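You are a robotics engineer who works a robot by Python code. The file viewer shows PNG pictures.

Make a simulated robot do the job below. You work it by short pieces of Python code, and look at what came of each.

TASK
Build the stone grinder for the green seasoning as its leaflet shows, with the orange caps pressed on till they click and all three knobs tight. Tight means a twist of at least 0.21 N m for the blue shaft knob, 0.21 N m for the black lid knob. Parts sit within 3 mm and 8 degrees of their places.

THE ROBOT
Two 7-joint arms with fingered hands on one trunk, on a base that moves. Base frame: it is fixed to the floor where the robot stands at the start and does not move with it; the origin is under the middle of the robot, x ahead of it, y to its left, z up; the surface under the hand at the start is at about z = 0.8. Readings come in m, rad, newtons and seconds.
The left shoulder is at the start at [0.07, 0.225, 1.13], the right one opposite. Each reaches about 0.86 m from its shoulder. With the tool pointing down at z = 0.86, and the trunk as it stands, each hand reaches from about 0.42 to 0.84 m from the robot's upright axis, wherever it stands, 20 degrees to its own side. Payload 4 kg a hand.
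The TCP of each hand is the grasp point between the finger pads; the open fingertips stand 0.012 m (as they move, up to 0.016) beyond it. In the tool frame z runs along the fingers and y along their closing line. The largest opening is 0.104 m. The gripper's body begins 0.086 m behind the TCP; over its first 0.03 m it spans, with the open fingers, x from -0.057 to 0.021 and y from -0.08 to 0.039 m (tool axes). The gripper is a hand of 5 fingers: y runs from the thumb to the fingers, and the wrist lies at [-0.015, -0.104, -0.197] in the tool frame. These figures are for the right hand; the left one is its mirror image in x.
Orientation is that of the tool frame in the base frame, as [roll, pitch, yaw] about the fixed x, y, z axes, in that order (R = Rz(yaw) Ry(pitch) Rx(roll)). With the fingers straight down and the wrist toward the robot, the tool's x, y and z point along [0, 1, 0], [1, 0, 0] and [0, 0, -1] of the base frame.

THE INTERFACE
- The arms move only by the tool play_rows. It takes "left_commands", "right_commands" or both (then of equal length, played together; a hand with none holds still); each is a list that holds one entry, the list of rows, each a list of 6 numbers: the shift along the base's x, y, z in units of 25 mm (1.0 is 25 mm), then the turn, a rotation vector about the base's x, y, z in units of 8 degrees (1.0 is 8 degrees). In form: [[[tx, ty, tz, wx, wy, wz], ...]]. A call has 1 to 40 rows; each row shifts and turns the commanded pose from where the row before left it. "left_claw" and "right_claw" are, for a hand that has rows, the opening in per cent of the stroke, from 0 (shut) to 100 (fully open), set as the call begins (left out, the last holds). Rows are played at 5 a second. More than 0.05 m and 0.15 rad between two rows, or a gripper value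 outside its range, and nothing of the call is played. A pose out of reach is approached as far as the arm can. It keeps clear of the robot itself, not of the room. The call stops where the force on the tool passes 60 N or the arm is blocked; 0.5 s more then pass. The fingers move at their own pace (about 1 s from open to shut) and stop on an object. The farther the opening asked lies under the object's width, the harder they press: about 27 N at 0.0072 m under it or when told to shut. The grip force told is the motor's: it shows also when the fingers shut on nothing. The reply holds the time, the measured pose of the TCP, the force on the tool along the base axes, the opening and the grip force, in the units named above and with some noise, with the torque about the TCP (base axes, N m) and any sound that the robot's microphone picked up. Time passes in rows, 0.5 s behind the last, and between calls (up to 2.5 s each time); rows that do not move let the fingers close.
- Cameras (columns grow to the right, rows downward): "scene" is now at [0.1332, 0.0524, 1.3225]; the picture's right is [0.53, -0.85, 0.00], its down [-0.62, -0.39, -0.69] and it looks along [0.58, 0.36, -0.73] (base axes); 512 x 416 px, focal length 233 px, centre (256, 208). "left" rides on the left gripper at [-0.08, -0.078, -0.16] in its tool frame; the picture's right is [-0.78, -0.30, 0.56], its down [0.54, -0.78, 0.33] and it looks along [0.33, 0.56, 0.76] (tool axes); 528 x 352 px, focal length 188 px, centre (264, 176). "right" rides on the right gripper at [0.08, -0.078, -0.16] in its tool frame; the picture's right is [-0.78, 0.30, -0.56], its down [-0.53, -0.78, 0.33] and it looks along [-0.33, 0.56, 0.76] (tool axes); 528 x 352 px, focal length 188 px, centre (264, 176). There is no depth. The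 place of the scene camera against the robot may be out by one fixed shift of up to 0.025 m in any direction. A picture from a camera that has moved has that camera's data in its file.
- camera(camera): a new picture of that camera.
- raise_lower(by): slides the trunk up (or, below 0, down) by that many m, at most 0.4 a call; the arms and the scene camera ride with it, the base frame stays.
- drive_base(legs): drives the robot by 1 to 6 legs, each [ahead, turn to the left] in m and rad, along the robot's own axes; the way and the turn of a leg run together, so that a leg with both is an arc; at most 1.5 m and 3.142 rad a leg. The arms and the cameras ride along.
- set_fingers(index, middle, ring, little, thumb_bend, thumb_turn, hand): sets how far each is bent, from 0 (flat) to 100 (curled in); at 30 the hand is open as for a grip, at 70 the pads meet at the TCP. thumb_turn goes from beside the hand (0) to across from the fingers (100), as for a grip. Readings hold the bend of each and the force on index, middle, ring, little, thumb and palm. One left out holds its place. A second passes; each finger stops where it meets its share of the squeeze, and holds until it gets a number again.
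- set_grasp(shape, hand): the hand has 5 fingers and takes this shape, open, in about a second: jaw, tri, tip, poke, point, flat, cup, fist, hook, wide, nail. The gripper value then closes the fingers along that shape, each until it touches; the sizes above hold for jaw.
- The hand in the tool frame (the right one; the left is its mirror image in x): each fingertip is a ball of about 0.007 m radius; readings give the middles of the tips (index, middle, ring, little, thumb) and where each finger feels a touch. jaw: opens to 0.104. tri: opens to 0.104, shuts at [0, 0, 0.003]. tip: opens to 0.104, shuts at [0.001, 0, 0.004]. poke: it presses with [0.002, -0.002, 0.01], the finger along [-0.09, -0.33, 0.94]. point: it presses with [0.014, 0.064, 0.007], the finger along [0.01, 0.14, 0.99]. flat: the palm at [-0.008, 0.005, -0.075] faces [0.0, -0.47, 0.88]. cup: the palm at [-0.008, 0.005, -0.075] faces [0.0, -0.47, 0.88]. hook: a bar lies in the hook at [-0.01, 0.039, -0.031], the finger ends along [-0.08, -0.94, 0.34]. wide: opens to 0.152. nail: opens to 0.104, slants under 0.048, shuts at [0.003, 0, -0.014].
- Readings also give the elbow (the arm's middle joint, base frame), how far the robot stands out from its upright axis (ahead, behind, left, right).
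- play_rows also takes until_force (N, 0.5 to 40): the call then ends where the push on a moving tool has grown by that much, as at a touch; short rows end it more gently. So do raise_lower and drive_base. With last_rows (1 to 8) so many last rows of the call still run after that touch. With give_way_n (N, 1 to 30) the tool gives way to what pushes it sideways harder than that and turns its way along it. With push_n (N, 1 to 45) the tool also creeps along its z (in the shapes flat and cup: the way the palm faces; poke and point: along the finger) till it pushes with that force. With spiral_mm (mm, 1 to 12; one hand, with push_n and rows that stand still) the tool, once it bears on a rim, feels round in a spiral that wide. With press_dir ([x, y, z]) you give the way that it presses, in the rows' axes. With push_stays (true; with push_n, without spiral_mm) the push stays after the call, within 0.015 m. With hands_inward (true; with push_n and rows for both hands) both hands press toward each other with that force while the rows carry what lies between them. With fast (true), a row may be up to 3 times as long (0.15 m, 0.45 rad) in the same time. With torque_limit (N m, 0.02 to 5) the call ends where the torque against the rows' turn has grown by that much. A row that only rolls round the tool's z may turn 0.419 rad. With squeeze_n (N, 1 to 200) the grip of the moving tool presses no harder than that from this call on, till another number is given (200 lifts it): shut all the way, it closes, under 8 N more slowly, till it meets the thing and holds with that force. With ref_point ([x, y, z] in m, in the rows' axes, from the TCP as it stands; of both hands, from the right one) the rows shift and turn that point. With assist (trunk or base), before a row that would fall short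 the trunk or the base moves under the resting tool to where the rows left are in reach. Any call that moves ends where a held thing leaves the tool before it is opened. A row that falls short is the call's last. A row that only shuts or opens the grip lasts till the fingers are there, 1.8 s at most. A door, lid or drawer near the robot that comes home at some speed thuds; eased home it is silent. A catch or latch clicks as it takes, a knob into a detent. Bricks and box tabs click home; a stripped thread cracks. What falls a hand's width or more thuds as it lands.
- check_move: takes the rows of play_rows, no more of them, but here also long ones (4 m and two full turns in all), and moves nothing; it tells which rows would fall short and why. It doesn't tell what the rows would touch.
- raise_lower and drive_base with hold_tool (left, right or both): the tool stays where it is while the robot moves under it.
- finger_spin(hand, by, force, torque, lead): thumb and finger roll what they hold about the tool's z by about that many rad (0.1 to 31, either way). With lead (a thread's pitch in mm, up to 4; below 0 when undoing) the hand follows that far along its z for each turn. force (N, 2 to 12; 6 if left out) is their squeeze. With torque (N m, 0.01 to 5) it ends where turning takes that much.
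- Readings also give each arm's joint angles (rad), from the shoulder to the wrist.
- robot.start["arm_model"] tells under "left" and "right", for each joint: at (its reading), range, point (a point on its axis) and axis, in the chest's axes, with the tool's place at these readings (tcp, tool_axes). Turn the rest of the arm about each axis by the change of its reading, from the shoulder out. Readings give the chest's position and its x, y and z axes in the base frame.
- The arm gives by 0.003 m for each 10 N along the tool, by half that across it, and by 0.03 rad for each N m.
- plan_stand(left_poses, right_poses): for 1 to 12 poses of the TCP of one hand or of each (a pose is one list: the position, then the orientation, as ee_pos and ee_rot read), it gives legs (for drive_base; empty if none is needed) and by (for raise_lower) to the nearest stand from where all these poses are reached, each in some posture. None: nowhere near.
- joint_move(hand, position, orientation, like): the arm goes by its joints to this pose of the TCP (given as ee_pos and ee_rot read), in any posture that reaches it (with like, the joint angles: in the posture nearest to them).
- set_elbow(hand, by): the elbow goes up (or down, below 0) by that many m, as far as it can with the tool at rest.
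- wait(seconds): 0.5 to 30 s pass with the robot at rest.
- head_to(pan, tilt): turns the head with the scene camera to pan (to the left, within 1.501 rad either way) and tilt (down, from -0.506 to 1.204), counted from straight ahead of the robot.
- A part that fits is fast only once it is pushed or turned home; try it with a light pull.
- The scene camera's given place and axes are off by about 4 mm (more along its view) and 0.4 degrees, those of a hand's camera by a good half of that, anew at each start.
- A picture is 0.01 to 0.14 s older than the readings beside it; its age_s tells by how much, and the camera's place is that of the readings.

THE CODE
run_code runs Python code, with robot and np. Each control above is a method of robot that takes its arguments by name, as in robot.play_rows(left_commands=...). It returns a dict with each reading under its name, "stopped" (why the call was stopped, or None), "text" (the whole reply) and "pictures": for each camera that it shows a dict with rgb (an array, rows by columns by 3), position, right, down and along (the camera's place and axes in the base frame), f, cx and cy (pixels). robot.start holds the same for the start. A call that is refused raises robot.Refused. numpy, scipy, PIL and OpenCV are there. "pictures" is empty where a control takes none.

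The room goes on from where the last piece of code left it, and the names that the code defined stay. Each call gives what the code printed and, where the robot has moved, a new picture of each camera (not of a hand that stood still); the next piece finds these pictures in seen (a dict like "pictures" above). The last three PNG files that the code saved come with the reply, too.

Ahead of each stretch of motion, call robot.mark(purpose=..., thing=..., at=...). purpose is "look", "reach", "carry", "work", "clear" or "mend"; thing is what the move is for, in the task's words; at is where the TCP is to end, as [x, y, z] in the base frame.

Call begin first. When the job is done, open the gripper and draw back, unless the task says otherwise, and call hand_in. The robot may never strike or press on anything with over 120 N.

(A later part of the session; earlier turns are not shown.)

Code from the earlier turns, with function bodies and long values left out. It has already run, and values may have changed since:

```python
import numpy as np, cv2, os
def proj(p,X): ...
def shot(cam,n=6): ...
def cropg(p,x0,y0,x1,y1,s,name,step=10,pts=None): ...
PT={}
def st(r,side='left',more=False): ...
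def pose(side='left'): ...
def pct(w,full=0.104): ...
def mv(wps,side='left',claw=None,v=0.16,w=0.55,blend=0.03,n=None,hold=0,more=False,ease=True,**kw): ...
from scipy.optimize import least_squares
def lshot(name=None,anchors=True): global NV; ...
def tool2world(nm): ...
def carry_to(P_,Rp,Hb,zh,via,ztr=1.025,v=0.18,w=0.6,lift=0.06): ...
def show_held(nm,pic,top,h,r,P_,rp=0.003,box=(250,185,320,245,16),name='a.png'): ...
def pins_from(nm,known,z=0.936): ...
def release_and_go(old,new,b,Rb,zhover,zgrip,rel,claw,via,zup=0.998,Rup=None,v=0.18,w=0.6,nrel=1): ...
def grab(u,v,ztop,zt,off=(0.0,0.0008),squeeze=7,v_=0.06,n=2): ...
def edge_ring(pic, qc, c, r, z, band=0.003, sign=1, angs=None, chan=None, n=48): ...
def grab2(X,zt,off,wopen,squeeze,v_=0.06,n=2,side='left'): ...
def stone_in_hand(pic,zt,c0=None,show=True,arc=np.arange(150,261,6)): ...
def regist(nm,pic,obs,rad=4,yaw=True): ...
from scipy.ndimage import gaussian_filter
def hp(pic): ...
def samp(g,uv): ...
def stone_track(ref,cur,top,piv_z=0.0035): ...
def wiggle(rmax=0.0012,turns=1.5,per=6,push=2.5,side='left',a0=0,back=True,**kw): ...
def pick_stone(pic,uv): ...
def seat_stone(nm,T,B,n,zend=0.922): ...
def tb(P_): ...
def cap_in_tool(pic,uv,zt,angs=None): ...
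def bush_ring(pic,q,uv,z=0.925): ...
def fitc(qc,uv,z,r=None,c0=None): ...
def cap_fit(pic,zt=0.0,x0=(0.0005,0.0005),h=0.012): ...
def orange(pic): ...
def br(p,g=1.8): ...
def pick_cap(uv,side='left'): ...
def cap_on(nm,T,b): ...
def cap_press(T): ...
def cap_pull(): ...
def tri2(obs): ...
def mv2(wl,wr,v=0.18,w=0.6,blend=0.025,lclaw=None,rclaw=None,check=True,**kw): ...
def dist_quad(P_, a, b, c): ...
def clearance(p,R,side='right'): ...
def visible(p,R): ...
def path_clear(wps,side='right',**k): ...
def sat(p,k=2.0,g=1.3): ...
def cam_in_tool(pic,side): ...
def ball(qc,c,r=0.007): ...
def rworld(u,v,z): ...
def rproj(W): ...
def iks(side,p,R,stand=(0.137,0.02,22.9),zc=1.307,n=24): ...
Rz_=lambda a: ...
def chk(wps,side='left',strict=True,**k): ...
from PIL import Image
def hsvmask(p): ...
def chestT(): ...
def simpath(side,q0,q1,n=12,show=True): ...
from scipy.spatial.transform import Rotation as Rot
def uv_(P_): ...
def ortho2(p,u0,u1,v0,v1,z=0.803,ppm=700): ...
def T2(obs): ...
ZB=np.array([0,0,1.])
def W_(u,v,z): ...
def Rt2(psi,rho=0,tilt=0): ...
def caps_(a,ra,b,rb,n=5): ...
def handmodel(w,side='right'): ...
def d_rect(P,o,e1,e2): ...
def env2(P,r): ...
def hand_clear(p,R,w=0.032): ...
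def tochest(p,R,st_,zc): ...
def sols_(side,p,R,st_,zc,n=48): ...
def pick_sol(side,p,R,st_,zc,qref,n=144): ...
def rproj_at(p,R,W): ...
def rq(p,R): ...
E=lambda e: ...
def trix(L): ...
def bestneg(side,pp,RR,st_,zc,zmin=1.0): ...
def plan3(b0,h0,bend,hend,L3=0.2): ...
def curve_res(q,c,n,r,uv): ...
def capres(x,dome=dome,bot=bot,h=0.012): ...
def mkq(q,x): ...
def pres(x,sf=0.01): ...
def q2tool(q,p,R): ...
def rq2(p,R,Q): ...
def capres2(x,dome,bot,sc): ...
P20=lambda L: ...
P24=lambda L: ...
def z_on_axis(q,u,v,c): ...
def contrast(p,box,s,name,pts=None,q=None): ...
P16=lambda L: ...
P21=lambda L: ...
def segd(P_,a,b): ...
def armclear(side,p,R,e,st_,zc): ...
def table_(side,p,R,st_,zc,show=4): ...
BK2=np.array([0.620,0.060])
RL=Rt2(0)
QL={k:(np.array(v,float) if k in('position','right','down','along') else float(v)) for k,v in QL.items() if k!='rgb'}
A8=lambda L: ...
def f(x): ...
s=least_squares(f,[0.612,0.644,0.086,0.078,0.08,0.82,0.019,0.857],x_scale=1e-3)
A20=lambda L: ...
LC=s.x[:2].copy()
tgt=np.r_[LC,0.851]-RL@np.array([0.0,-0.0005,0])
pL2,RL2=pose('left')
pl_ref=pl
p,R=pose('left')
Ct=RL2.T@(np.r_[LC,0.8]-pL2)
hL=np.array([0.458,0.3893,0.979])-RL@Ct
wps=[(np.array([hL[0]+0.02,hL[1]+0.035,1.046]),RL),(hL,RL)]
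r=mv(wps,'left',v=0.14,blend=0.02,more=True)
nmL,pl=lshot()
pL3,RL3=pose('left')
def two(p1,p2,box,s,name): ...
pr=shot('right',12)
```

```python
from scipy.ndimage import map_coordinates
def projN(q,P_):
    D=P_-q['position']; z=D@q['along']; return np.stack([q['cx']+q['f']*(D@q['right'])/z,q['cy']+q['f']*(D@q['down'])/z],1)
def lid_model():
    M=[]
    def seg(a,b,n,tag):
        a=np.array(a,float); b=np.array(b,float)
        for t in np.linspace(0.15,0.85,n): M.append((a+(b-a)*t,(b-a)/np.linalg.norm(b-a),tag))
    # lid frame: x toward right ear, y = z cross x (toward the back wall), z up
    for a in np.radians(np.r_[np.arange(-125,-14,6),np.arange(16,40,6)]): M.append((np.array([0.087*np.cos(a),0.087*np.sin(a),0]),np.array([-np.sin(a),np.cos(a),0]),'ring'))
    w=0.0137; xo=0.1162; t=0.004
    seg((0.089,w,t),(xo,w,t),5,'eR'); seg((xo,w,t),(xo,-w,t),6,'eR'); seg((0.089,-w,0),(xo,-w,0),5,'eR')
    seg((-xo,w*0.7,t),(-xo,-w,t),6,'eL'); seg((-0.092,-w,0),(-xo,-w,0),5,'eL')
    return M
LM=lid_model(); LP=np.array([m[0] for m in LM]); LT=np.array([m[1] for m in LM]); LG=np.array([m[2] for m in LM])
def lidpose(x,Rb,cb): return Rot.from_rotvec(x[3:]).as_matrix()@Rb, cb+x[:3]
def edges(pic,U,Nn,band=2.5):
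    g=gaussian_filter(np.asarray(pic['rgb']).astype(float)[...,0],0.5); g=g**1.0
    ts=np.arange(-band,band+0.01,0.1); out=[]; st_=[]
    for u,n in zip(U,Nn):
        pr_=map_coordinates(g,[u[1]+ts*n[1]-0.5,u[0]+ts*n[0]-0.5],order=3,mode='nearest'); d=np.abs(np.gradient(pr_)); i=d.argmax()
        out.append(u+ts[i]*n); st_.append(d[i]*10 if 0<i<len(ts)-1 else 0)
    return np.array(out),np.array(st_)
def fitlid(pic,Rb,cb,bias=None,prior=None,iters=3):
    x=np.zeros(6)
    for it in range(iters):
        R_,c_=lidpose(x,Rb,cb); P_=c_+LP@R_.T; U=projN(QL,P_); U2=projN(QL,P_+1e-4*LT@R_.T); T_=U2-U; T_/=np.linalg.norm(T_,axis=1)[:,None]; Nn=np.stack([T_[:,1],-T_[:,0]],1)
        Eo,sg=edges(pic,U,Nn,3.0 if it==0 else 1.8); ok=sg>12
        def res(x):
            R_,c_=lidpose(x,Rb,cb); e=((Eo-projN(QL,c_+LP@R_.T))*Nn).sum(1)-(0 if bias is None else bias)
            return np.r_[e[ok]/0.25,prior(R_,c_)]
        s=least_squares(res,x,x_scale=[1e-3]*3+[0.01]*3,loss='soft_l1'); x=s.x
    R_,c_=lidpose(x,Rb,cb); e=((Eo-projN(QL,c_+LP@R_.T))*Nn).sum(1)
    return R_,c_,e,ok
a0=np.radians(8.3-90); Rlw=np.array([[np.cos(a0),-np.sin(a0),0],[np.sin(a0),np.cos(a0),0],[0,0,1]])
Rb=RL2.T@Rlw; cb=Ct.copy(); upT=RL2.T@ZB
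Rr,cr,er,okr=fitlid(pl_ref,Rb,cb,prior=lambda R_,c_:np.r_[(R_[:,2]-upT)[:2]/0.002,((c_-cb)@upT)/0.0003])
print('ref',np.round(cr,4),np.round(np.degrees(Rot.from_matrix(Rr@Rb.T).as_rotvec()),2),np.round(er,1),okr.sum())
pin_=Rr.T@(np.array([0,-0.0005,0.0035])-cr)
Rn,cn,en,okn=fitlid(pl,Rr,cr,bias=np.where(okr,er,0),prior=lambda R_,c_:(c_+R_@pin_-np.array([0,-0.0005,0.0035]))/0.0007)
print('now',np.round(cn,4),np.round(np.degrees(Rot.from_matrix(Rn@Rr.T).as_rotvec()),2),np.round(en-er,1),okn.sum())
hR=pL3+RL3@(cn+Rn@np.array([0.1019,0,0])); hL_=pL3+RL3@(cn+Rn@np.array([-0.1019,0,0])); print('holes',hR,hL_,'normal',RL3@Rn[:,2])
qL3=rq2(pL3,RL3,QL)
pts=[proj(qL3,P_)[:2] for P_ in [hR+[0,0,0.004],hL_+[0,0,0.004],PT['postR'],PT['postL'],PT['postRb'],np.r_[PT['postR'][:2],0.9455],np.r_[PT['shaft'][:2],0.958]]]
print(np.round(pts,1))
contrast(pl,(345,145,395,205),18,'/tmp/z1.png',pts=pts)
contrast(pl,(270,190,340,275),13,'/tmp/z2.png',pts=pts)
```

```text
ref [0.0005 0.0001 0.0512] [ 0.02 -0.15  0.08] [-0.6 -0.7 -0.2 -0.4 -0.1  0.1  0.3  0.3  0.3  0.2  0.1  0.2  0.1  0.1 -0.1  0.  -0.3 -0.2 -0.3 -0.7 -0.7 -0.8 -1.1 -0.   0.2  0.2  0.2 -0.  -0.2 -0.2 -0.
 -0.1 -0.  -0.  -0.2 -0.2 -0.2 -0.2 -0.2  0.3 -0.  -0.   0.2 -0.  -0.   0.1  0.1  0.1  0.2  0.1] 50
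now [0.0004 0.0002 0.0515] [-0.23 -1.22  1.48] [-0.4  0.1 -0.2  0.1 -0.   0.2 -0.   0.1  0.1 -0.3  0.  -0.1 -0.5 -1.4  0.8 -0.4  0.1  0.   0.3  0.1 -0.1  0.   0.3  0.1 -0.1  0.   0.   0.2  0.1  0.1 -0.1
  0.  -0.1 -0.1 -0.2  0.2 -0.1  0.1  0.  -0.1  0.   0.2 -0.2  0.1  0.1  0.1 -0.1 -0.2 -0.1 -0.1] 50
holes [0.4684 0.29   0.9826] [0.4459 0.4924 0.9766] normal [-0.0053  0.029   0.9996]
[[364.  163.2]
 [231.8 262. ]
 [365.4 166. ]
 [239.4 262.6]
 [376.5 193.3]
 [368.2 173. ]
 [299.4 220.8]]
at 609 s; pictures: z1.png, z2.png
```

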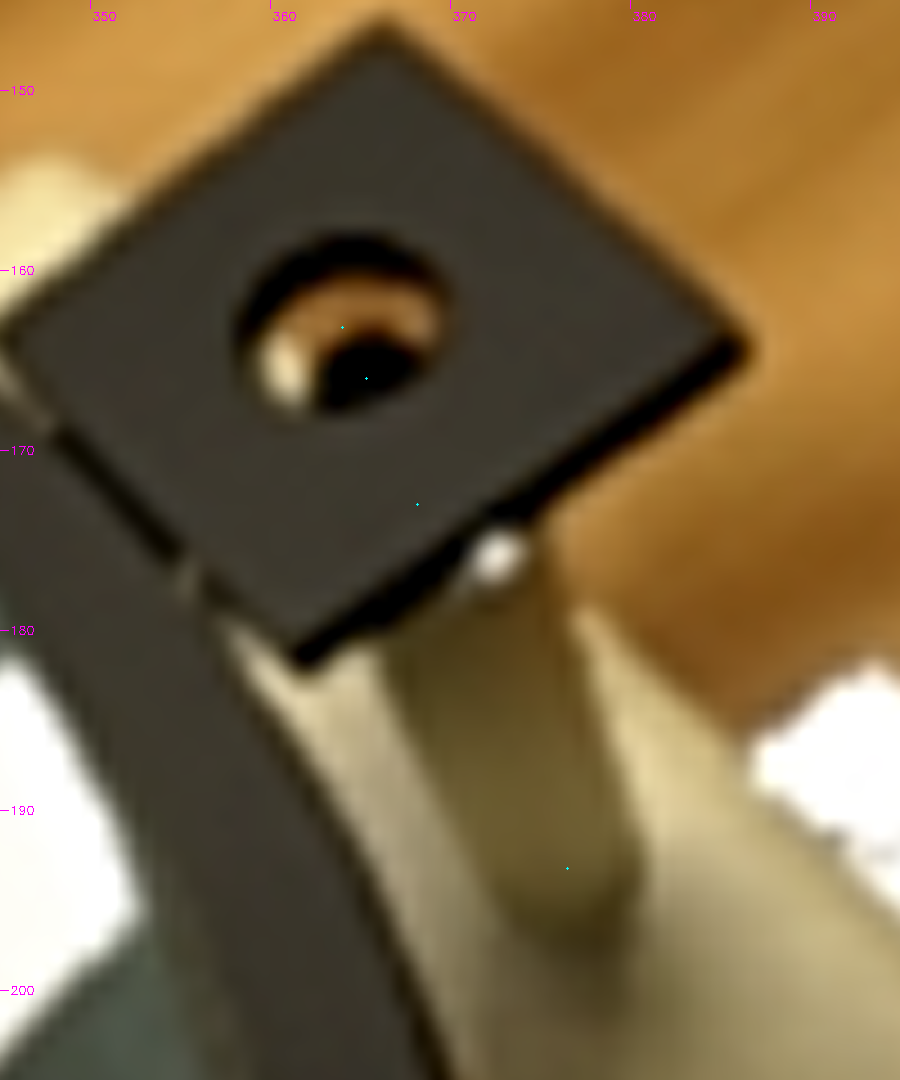

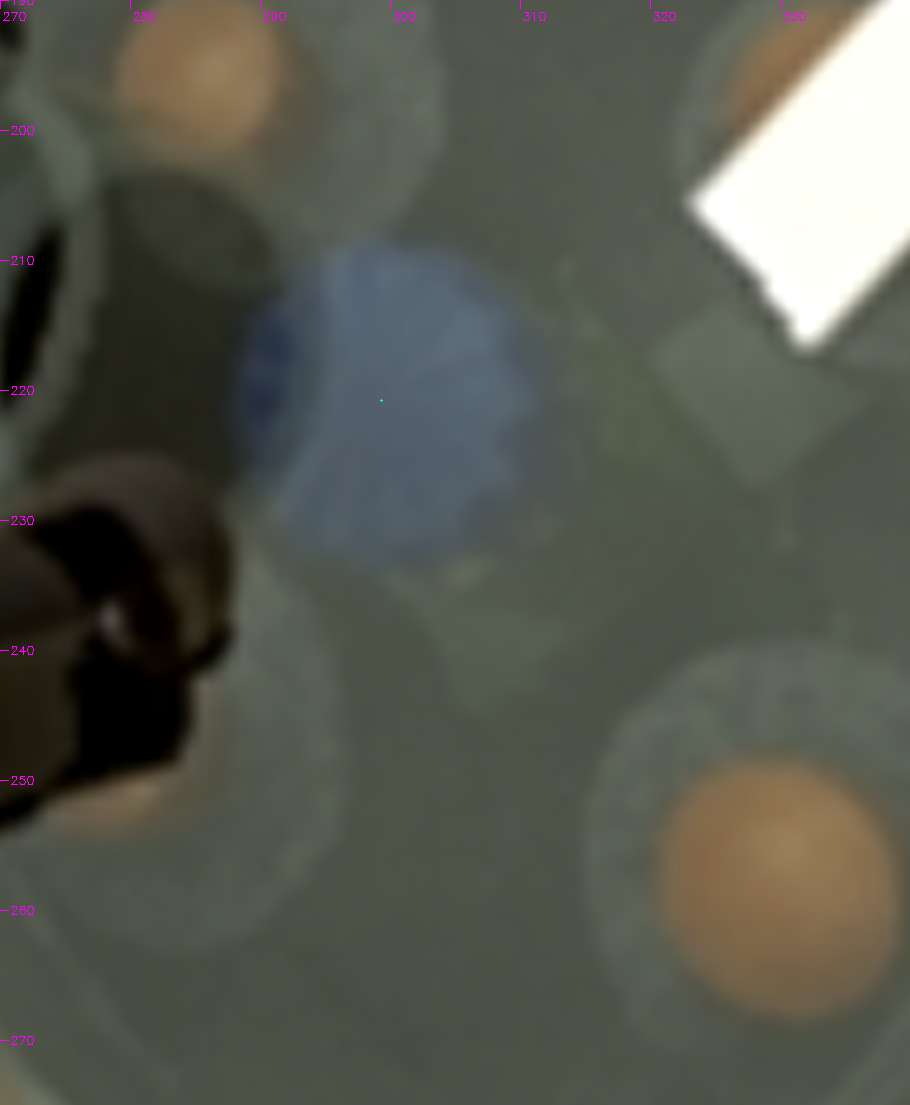

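```python
aT=np.radians(8.15-90); RlT=np.array([[np.cos(aT),-np.sin(aT),0],[np.sin(aT),np.cos(aT),0],[0,0,1]])
RLt=RlT@Rn.T; CT=np.array([0.4582,0.3893,0.971])
pt=CT-RLt@cn
r=mv([(pt,RLt)],'left',v=0.02,w=0.1,blend=0.001,more=True)
nmL,pl=lshot(); pL4,RL4=pose('left')
Rn2,cn2,en,okn=fitlid(pl,Rn,cn,bias=np.where(okr,er,0),prior=lambda R_,c_:(c_+R_@pin_-np.array([0,-0.0005,0.0035]))/0.0007)
print(np.round(cn2,4),np.round(np.degrees(Rot.from_matrix(Rn2@Rr.T).as_rotvec()),2),okn.sum())
hR=pL4+RL4@(cn2+Rn2@np.array([0.1019,0,0])); hL_=pL4+RL4@(cn2+Rn2@np.array([-0.1019,0,0])); print('holes',hR,hL_,'normal',RL4@Rn2[:,2])
qL4=rq2(pL4,RL4,QL)
pts=[proj(qL4,P_)[:2] for P_ in [hR+[0,0,0.004],hL_+[0,0,0.004],PT['postR'],PT['postL'],PT['postRb'],np.r_[PT['shaft'][:2],0.958]]]
print(np.round(pts,1))
contrast(pl,(345,145,395,205),18,'/tmp/z1.png',pts=pts)
contrast(pl,(216,245,256,285),20,'/tmp/z2.png',pts=pts)
contrast(pl,(275,200,325,245),14,'/tmp/z3.png',pts=pts)
```

```text
t 610.3 stop None pos [0.4576, 0.3891, 1.0226] rot [-3.139, -0.029, 1.599] F [0.6, -0.4, -1.9] T [-0.01, -0.02, 0.02] w 0.0311 gf 14.2 ff [12.5, 0.0, 0.0, 0.1, 11.6, 0.0]
    left_touch : [[0.0003, 0.0182, 0.0047], None, None, None, [0.0024, -0.0189, 0.0031]]
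    left joints allow a turn about the tool's z of : [3.84, -1.222]
   q [0.428, 1.176, -1.026, 2.183, 0.407, -0.927, 0.923] elbow [0.1095, 0.5717, 1.2968] chest [0.1245, 0.0282, 1.424] 
   bend [58.0, 100.0, 100.0, 100.0, 58.0, 100.0] tips [[-0.0001, 0.0219, 0.0038], [0.0086, -0.0015, -0.0593], [0.0257, -0.0037, -0.0655], [0.0369, -0.0053, -0.0696], [0.0, -0.0244, 0.0032]]
   err mm [-0.7  1.7  0.2] deg [ 0.01 -0.07  0.14]
[-0.0001  0.0002  0.0516] [-0.14 -1.99  1.6 ] 50
holes [0.4721 0.2897 0.9724] [0.4431 0.4914 0.9697] normal [0.0001 0.0133 0.9999]
[[364.3 162.7]
 [232.7 261.7]
 [366.2 164.6]
 [236.  260.6]
 [379.5 192. ]
 [296.8 220. ]]
at 610 s; pictures: scene, left, z1.png, z2.png, z3.png
```

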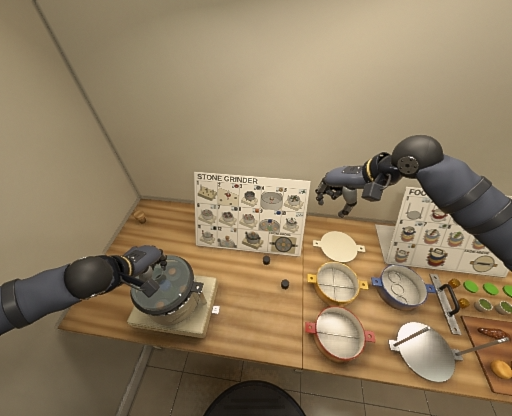

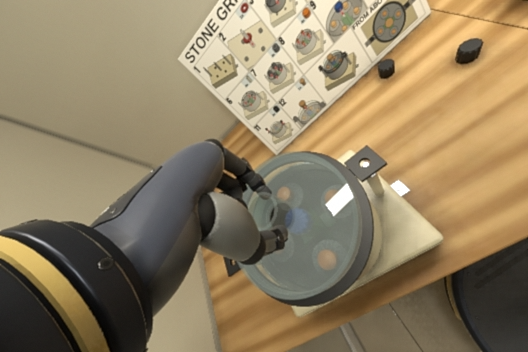

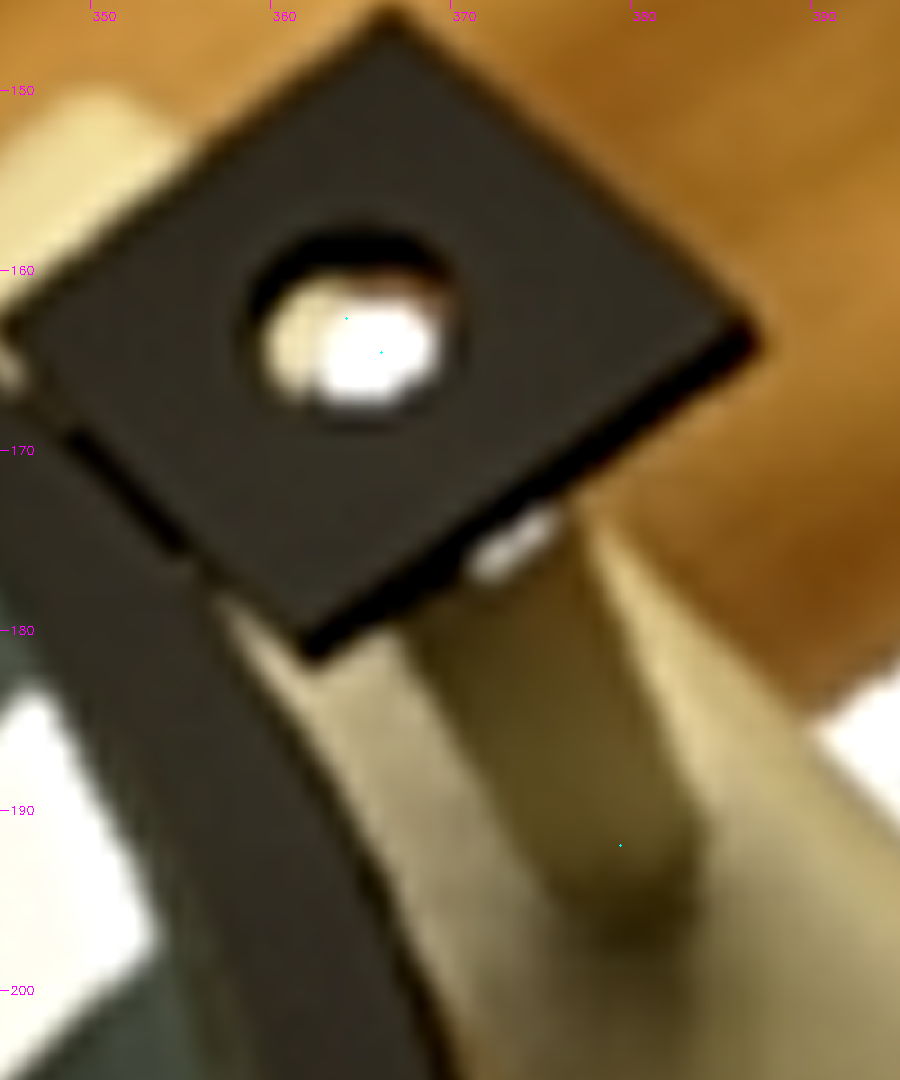

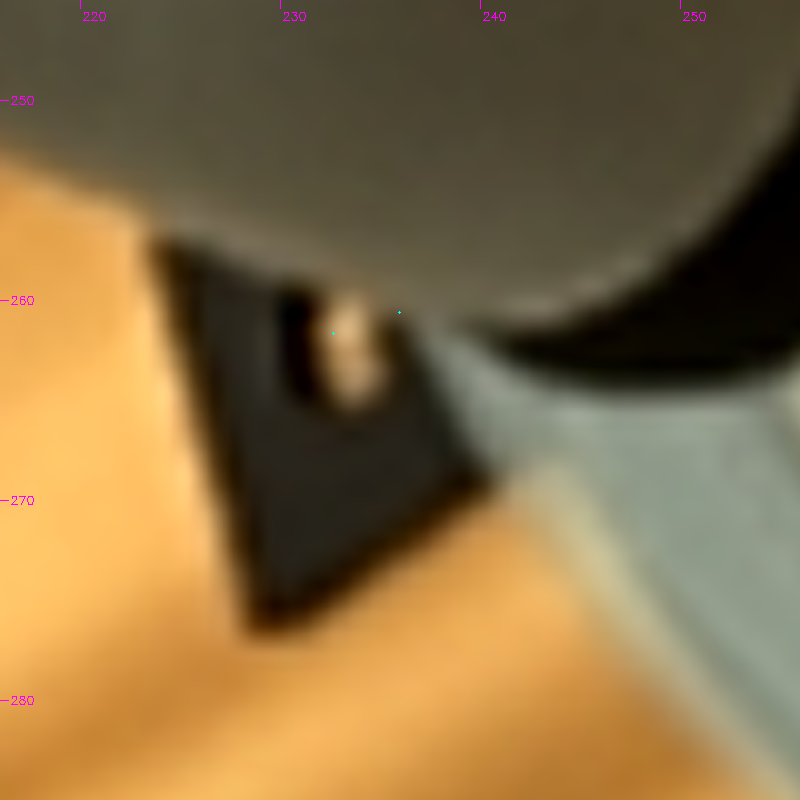

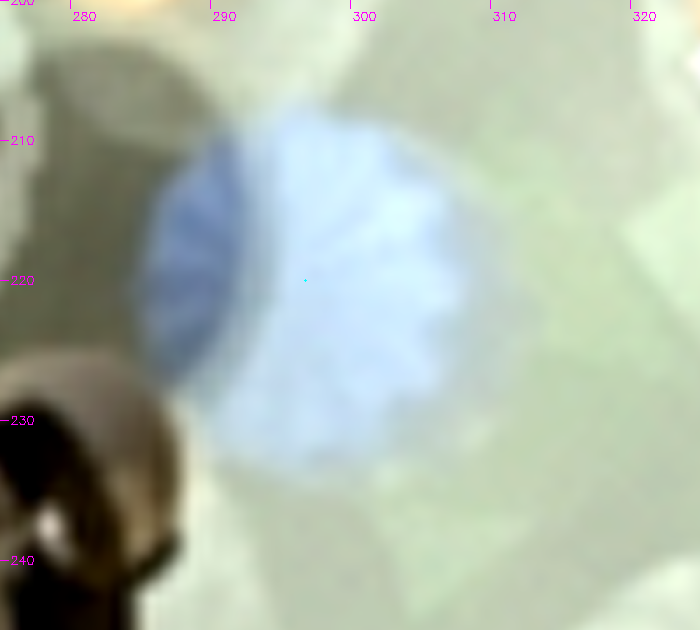

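```python
p0_=pL4+np.array([0.0005,-0.0007,0])
r=mv([(p0_+np.array([0,0,-0.0005]),RL4),(p0_+np.array([0,0,-0.029]),RL4)],'left',v=0.02,ease=False,blend=0.0005,until_force=4,more=True)
nmL,pl=lshot(); pL5,RL5=pose('left')
Rn3,cn3,en,okn=fitlid(pl,Rn2,cn2,bias=np.where(okr,er,0),prior=lambda R_,c_:(c_+R_@pin_-np.array([0,-0.0005,0.0035]))/0.001)
hR=pL5+RL5@(cn3+Rn3@np.array([0.1019,0,0])); hL_=pL5+RL5@(cn3+Rn3@np.array([-0.1019,0,0])); print('holes',hR,hL_,'normal',RL5@Rn3[:,2],okn.sum())
contrast(pl,(215,140,410,335),6,'/tmp/z1.png')
pr=shot('right',12); cropg(pr,5,0,140,125,9,'/tmp/z3.png',step=10)
```

```text
t 612.5 stop stopped in row 8 (left hand): the force on the tool changed by as much as was asked; the commanded pose now lies on the row's line, as far along as the tool got pos [0.4592, 0.3879, 0.9987] rot [-3.139, -0.029, 1.6] F [-0.3, -0.9, -1.4] T [0.02, 0.0, 0.05] w 0.0311 gf 14.2 ff [12.9, 0.0, 0.0, 0.1, 12.4, 0.0]
    left_touch : [[0.0015, 0.0181, 0.0041], None, None, None, [0.002, -0.0185, 0.0033]]
    left joints allow a turn about the tool's z of : [3.84, -1.396]
    stopped in row 8 (left hand) : the force on the tool changed by as much as was asked; the commanded pose now lies on the row's line, as far along as the tool got
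   q [0.391, 1.138, -1.037, 2.126, 0.353, -0.892, 0.93] elbow [0.1106, 0.5642, 1.2867] chest [0.1249, 0.0284, 1.424] 
   bend [58.0, 100.0, 100.0, 100.0, 58.0, 100.0] tips [[-0.0001, 0.0219, 0.0038], [0.0086, -0.0015, -0.0593], [0.0257, -0.0037, -0.0655], [0.0369, -0.0053, -0.0696], [0.0, -0.0244, 0.0032]]
   err mm [ 1.1 -0.5  5.1] deg [-0.   -0.    0.06]
holes [0.4736 0.2891 0.9482] [0.4446 0.4909 0.9466] normal [-0.0003  0.0081  1.    ] 50
at 613 s; pictures: scene, left, z1.png, z3.png
```

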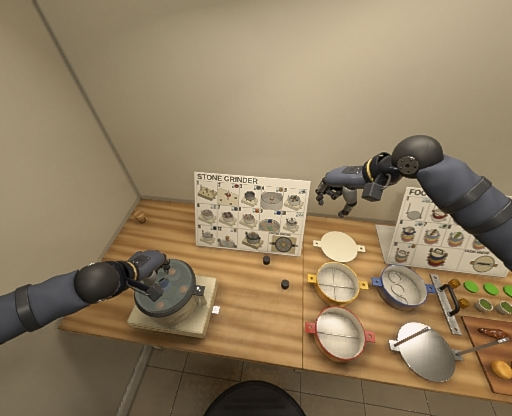

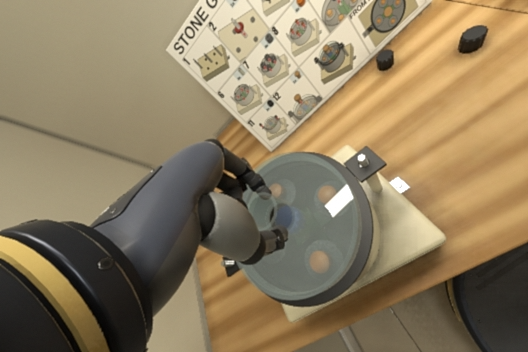

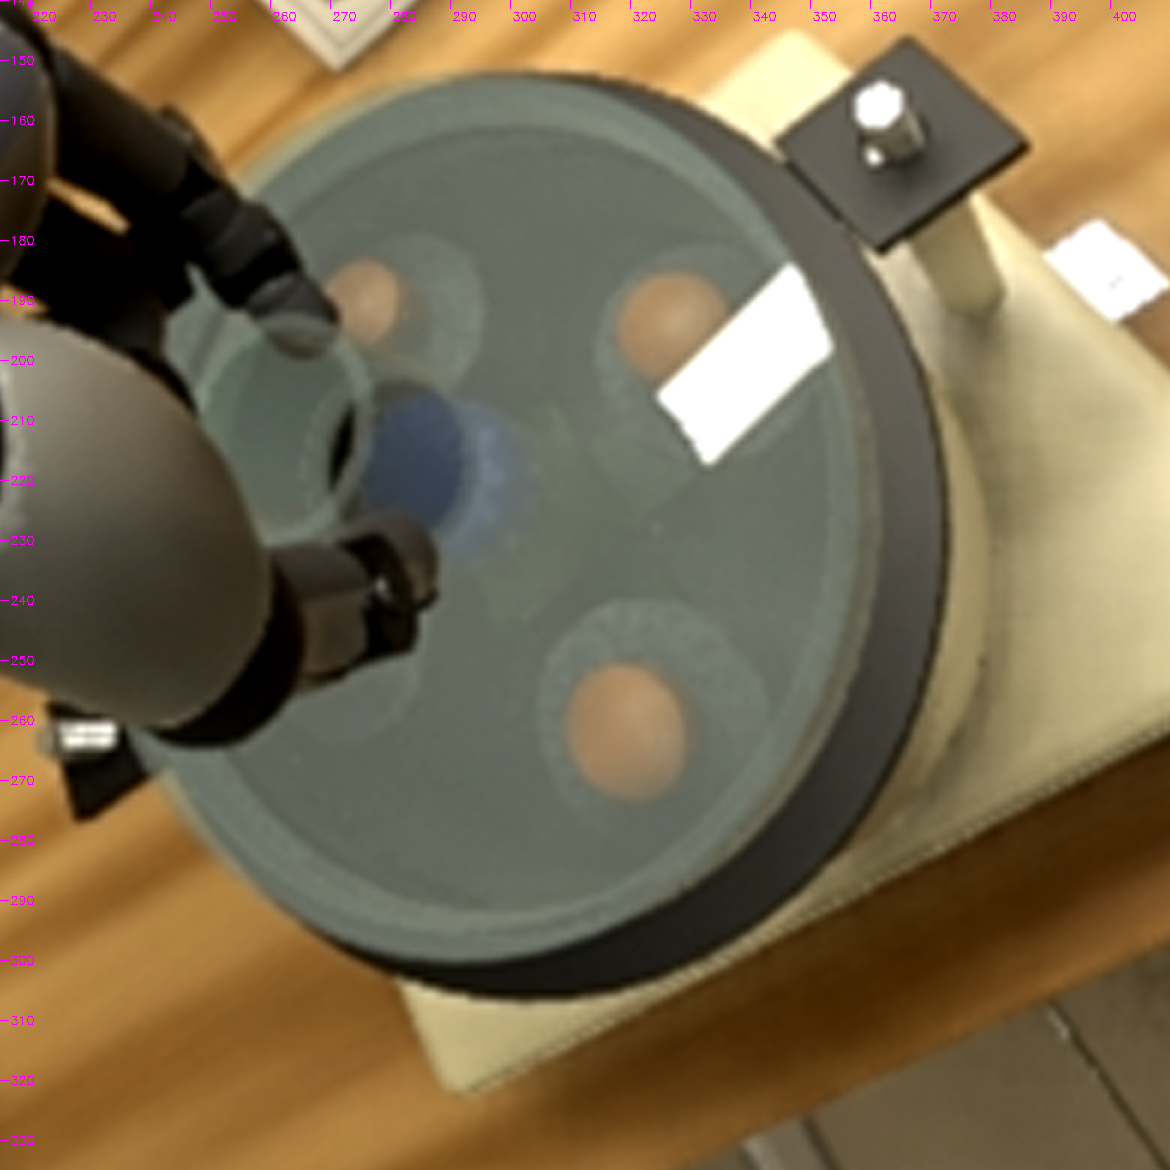

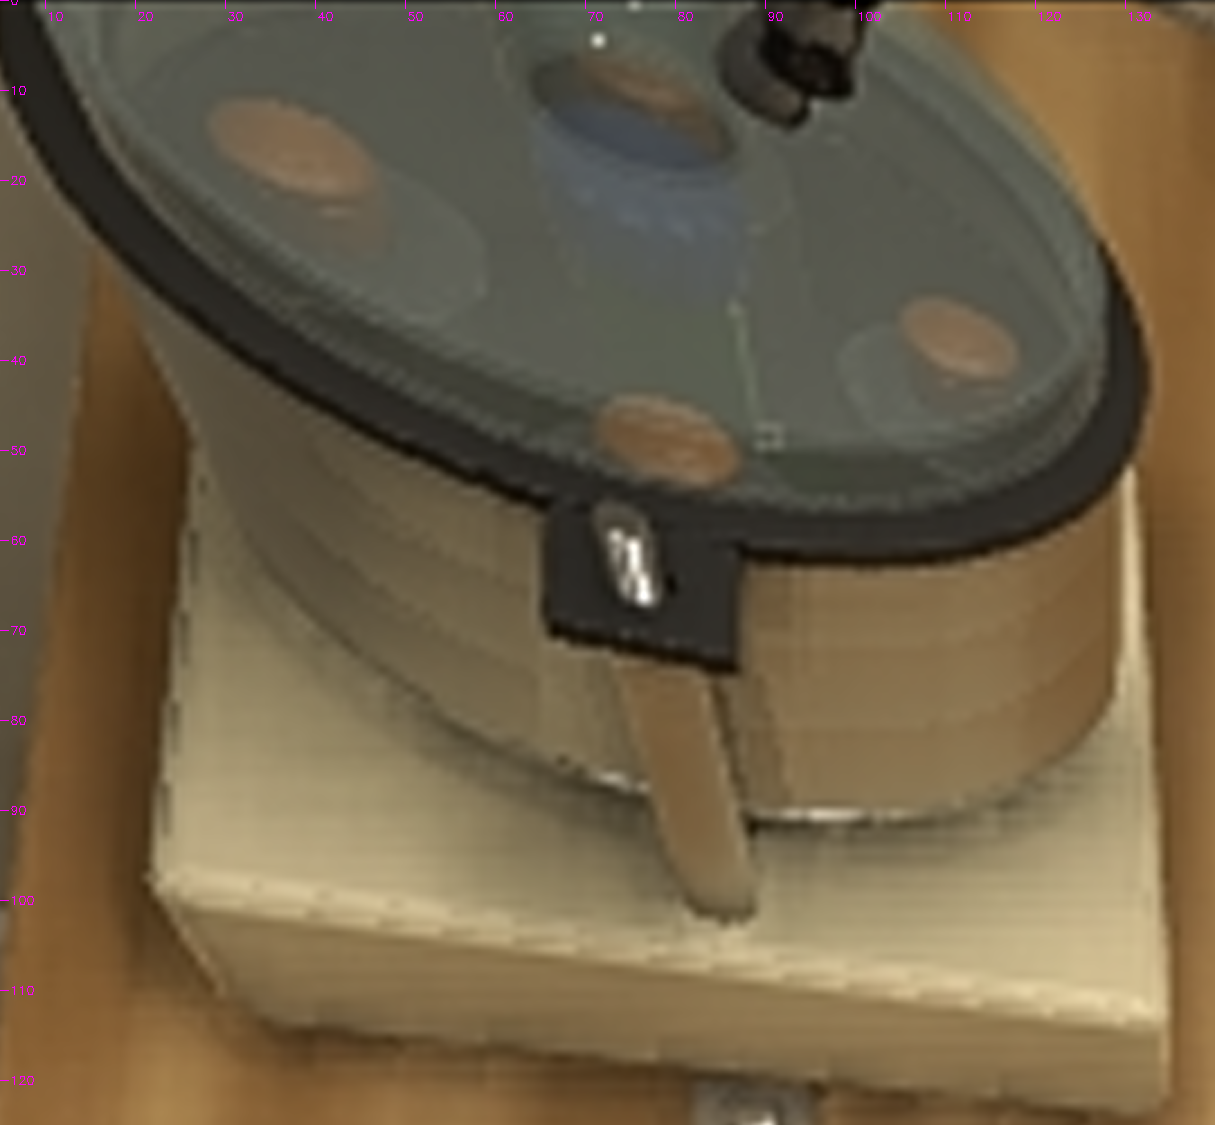

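```python
robot.mark(purpose="clear", thing="glass lid", at=[0.459,0.388,1.04])
r=robot.play_rows(left_commands=[[[0,0,-0.03,0,0,0],[0,0,0,0,0,0]]],left_claw=pct(0.048)); st(r,'left')
robot.mark(purpose="reach", thing="black lid knob", at=[0.62,0.06,0.818])
p,R=pose('left'); RK=Rt2(-12)
wps=[(np.array([p[0],p[1],1.052]),R),(np.array([0.51,0.27,1.045]),Rt2(-5)),(np.array([0.60,0.09,0.92]),RK),(np.r_[BK2,0.862],RK)]
chk(wps,'left',v=0.2,blend=0.03)
r=mv(wps,'left',v=0.2,blend=0.03,more=True)
nmL,pl=lshot(); pK,RK_=pose('left')
contrast(pl,(255,185,325,255),15,'/tmp/z1.png')
```

```text
t 614.2 stop None pos [0.4596, 0.3871, 0.998] rot [-3.139, -0.029, 1.599] F [1.3, 0.3, -0.3] T [-0.01, 0.0, 0.0] w 0.0482 gf 0.0 ff [0.1, 0.0, 0.0, 0.1, 0.1, 0.1]
    left joints allow a turn about the tool's z of : [3.84, -1.396]
15 rows; every row is in reach
t 617.8 stop None pos [0.6182, 0.0619, 0.8614] rot [-3.141, -0.004, 1.364] F [-0.5, -0.3, 0.6] T [-0.01, -0.05, 0.0] w 0.0482 gf 0.1 ff [0.1, 0.0, 0.1, 0.0, 0.0, 0.0]
    left joints allow a turn about the tool's z of : [0.698, -0.524]
   q [0.565, 0.023, -1.286, 1.138, 0.089, -0.84, 0.826] elbow [0.307, 0.3025, 1.1498] chest [0.1245, 0.0279, 1.4237] 
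   bend [51.0, 93.0, 95.0, 96.0, 52.0, 100.0] tips [[-0.0007, 0.0311, 0.0047], [0.0084, -0.0035, -0.0476], [0.0249, -0.0066, -0.0549], [0.0354, -0.0082, -0.0616], [-0.0005, -0.0329, 0.0023]]
   err mm [-1.8  1.9 -0.6] deg [ 0.23 -0.01  0.15]
at 618 s; pictures: scene, left, z1.png
```

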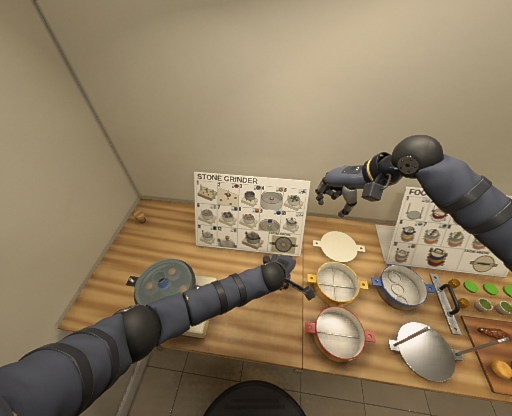

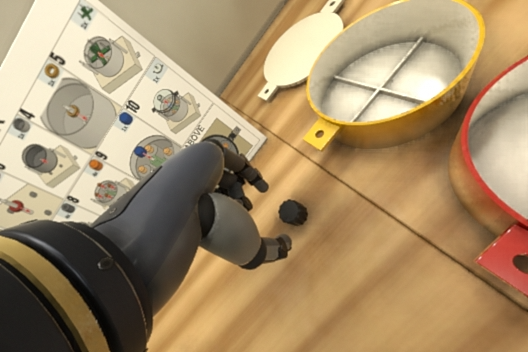

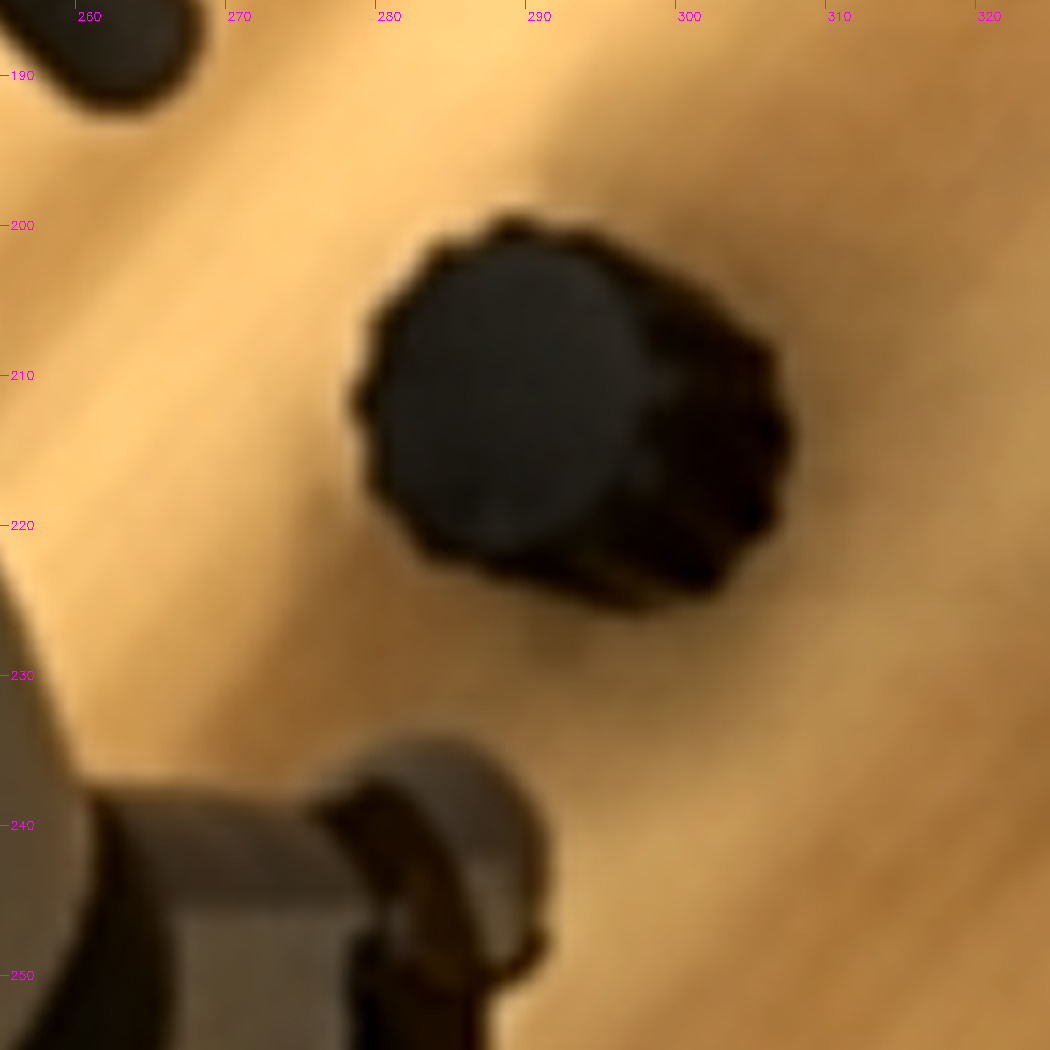

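```python
A15=lambda L:np.array(L,float)/15+[255,185]
top=A15([(515,213),(590,230),(435,243),(372,318),(350,405),(365,492),(425,562)]); btm=A15([(775,355),(795,437),(775,530),(720,595),(640,613)])
disc=A15([(520,240),(600,272),(645,340),(650,410),(610,490),(510,548),(420,515),(378,440),(385,345),(440,272)])
q=rq2(pK,RK_,QL)
s=least_squares(lambda y:np.r_[curve_res(q,np.array([y[0],y[1],0.8+y[3]]),ZB,y[2],top),curve_res(q,np.array([y[0],y[1],0.8]),ZB,y[2],btm),curve_res(q,np.array([y[0],y[1],0.8+y[3]]),ZB,y[4],disc)],[0.62,0.06,0.0135,0.022,0.012],x_scale=1e-3)
print(np.round(s.x,4),np.round(s.fun,1))
assert np.linalg.norm(s.x[:2]-BK2)<0.008 and 0.017<s.x[3]<0.027
KH=s.x[3]; KRr=s.x[2]; KRd=s.x[4]
tgt=np.r_[s.x[:2],0.8+KH-0.0045]-RK@np.array([0.0,-0.0008,0])
r=mv([(np.r_[tgt[:2],0.842],RK),(tgt,RK)],'left',v=0.07,blend=0.005,claw=pct(0.04))
r=robot.play_rows(left_commands=[[[0.0]*6]*3],left_claw=0,squeeze_n=9); st(r,'left',True)
nmL,pl=lshot(); pK2,RK2=pose('left'); plK=pl
contrast(pl,(245,185,305,245),17,'/tmp/z1.png')
```

```text
[0.622  0.0544 0.0141 0.0229 0.0118] [ 0.  -0.1 -0.1 -0.1 -0.   0.2  0.3 -0.  -0.1  0.   0.2 -0.3  0.1 -0.   0.1  0.2 -0.2 -0.  -0.1  0.   0.  -0.1]
t 619.2 stop None pos [0.6249, 0.054, 0.8195] rot [3.14, -0.001, 1.357] F [-1.0, 0.7, -0.4] T [-0.01, 0.01, 0.01] w 0.0402 gf 0.0 ff [0.0, 0.1, 0.1, 0.1, 0.0, 0.1]
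    left joints allow a turn about the tool's z of : [0.349, -0.349]
   err mm [ 2.1 -0.3  1.1] deg [ 0.04 -0.1  -0.25]
t 621.1 stop None pos [0.6248, 0.0536, 0.8196] rot [3.14, 0.001, 1.357] F [0.6, 1.2, -0.3] T [-0.01, -0.02, 0.01] w 0.0213 gf 9.1 ff [8.6, 0.0, 0.0, 0.0, 8.1, 0.0]
    left_mean force : [-0.01, -0.06, 0.14]
    left_touch : [[0.0001, 0.013, 0.0045], None, None, None, [0.0016, -0.0138, 0.0032]]
    right_mean force : [0.19, -0.19, 0.21]
    left joints allow a turn about the tool's z of : [0.349, -0.349]
   q [0.613, -0.059, -1.419, 0.89, 0.098, -0.663, 0.944] elbow [0.3215, 0.2795, 1.1566] chest [0.1231, 0.0284, 1.4249] 
   bend [62.0, 99.0, 100.0, 100.0, 62.0, 100.0] tips [[-0.0009, 0.0166, 0.0033], [0.008, -0.0024, -0.0544], [0.025, -0.0069, -0.0633], [0.0359, -0.0068, -0.0685], [0.0002, -0.0185, 0.0024]]
at 621 s; pictures: scene, left, z1.png
```

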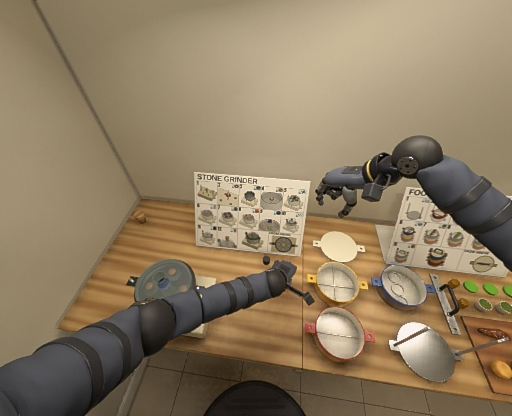

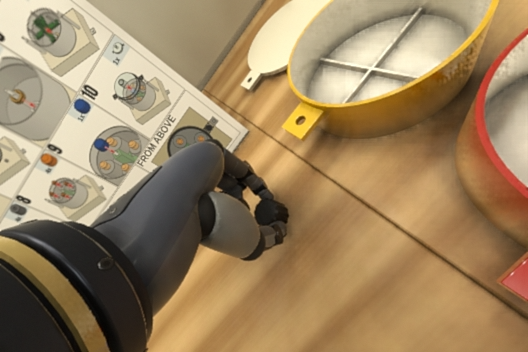

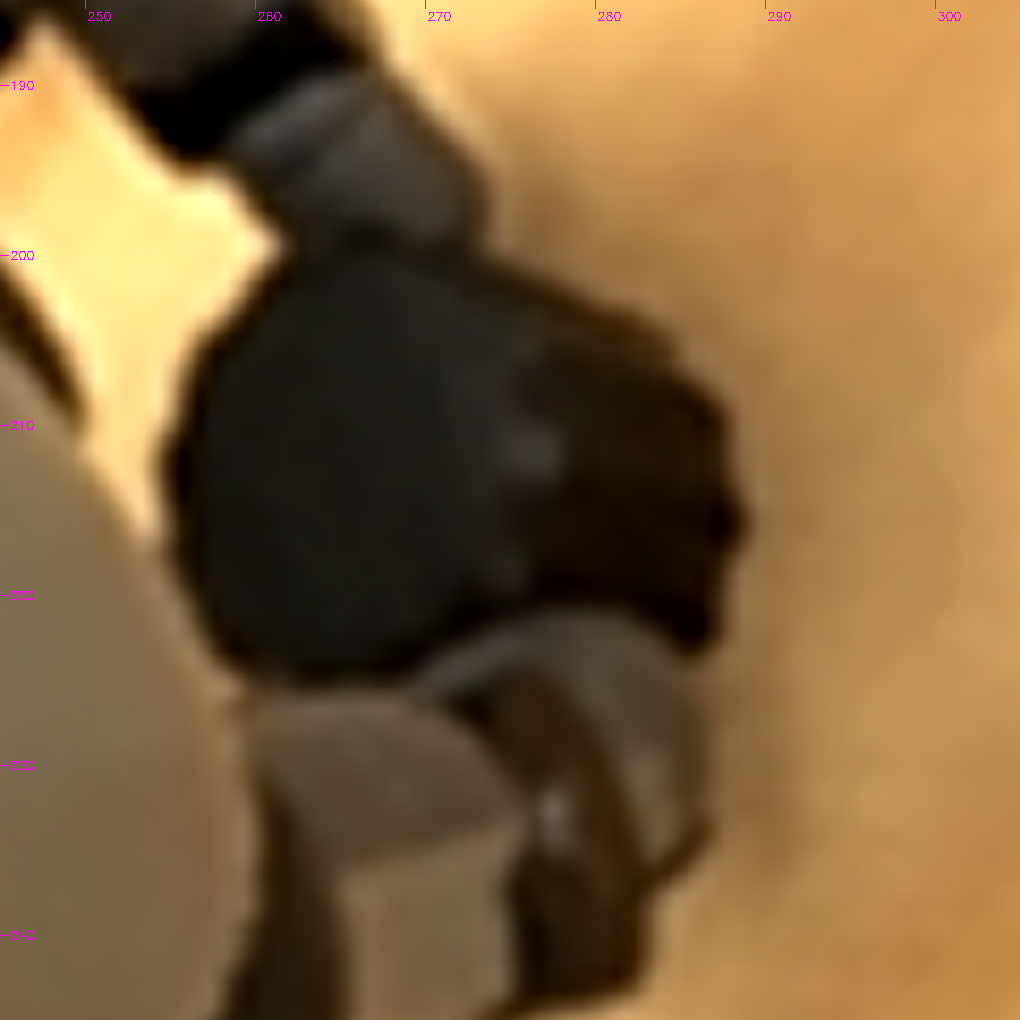

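```python
A17=lambda L:np.array(L,float)/17+[245,185]
def knobfit(q,top,btm,c0,zb):
    s=least_squares(lambda y:np.r_[curve_res(q,np.array([y[0],y[1],zb+KH]),ZB,KRr,top),curve_res(q,np.array([y[2],y[3],zb]),ZB,KRr,btm),(y[:2]-y[2:])/0.001*0.3],np.r_[c0,c0],x_scale=1e-3)
    print('knob',np.round(s.x,4),np.round(s.fun,1)); return np.r_[s.x[:2],zb+KH],np.r_[s.x[2:],zb]
Tw,Bw=knobfit(rq2(pK2,RK2,QL),A17([(275,255),(197,345),(160,465),(170,560),(220,665),(565,450),(360,225)]),A17([(665,330),(722,405),(750,522),(715,645)]),pK2[:2],0.8)
Bk=RK2.T@(Bw-pK2); Tk=RK2.T@(Tw-pK2); print(Bk,Tk)
robot.mark(purpose="carry", thing="black lid knob", at=[0.444,0.4902,0.98])
RP=Rt2(10); hP=np.array([0.444,0.4905,0.968+0.026])-RP@Bk
wps=[(pK2+np.array([-0.005,0.005,0.06]),RK),(np.array([0.55,0.22,1.03]),Rt2(-2)),(np.array([0.49,0.38,1.052]),Rt2(6)),(np.array([hP[0]+0.003,hP[1]-0.01,1.048]),RP),(hP,RP)]
chk(wps,'left',v=0.2,blend=0.03)
r=mv(wps,'left',v=0.2,blend=0.03,more=True)
nmL,pl=lshot(); pP,RP_=pose('left'); q=rq2(pP,RP_,QL)
pts=[proj(q,P_)[:2] for P_ in [PT['postL'],np.r_[PT['postL'][:2],0.951],pP+RP_@Bk,pP+RP_@Tk]]; print(np.round(pts,1))
contrast(pl,(245,185,325,245),14,'/tmp/z1.png',pts=pts)
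```

```text
knob [0.624  0.054  0.6244 0.0541] [ 0.2  0.  -0.  -0.3  0.1 -0.1 -0.1  0.2 -0.2  0.   0.  -0.1 -0.1]
[ 0.0005 -0.0006  0.0196] [ 0.0002 -0.0009 -0.0033]
18 rows; every row is in reach
t 625.2 stop None pos [0.443, 0.4913, 1.0136] rot [-3.135, -0.002, 1.742] F [-1.0, 0.9, -0.6] T [0.03, 0.02, -0.01] w 0.0214 gf 9.3 ff [8.1, 0.1, 0.1, 0.0, 7.8, 0.1]
    left_touch : [[-0.0001, 0.0131, 0.0041], None, None, None, [0.0, -0.0131, 0.0035]]
    left joints allow a turn about the tool's z of : [0.175, -2.269]
   q [0.515, 1.379, -1.148, 2.023, 0.51, -0.646, 0.998] elbow [0.0812, 0.5872, 1.3546] chest [0.1247, 0.0272, 1.4234] 
   bend [62.0, 100.0, 100.0, 100.0, 62.0, 100.0] tips [[-0.0009, 0.0166, 0.0033], [0.0077, -0.0027, -0.058], [0.0249, -0.0049, -0.066], [0.0374, -0.0059, -0.0696], [-0.0012, -0.0189, 0.003]]
   err mm [-1.6  1.2  0. ] deg [ 0.05  0.39 -0.19]
[[289.1 217.6]
 [295.4 219.7]
 [277.3 215.8]
 [265.8 212.1]]
at 625 s; pictures: scene, left, z1.png
```

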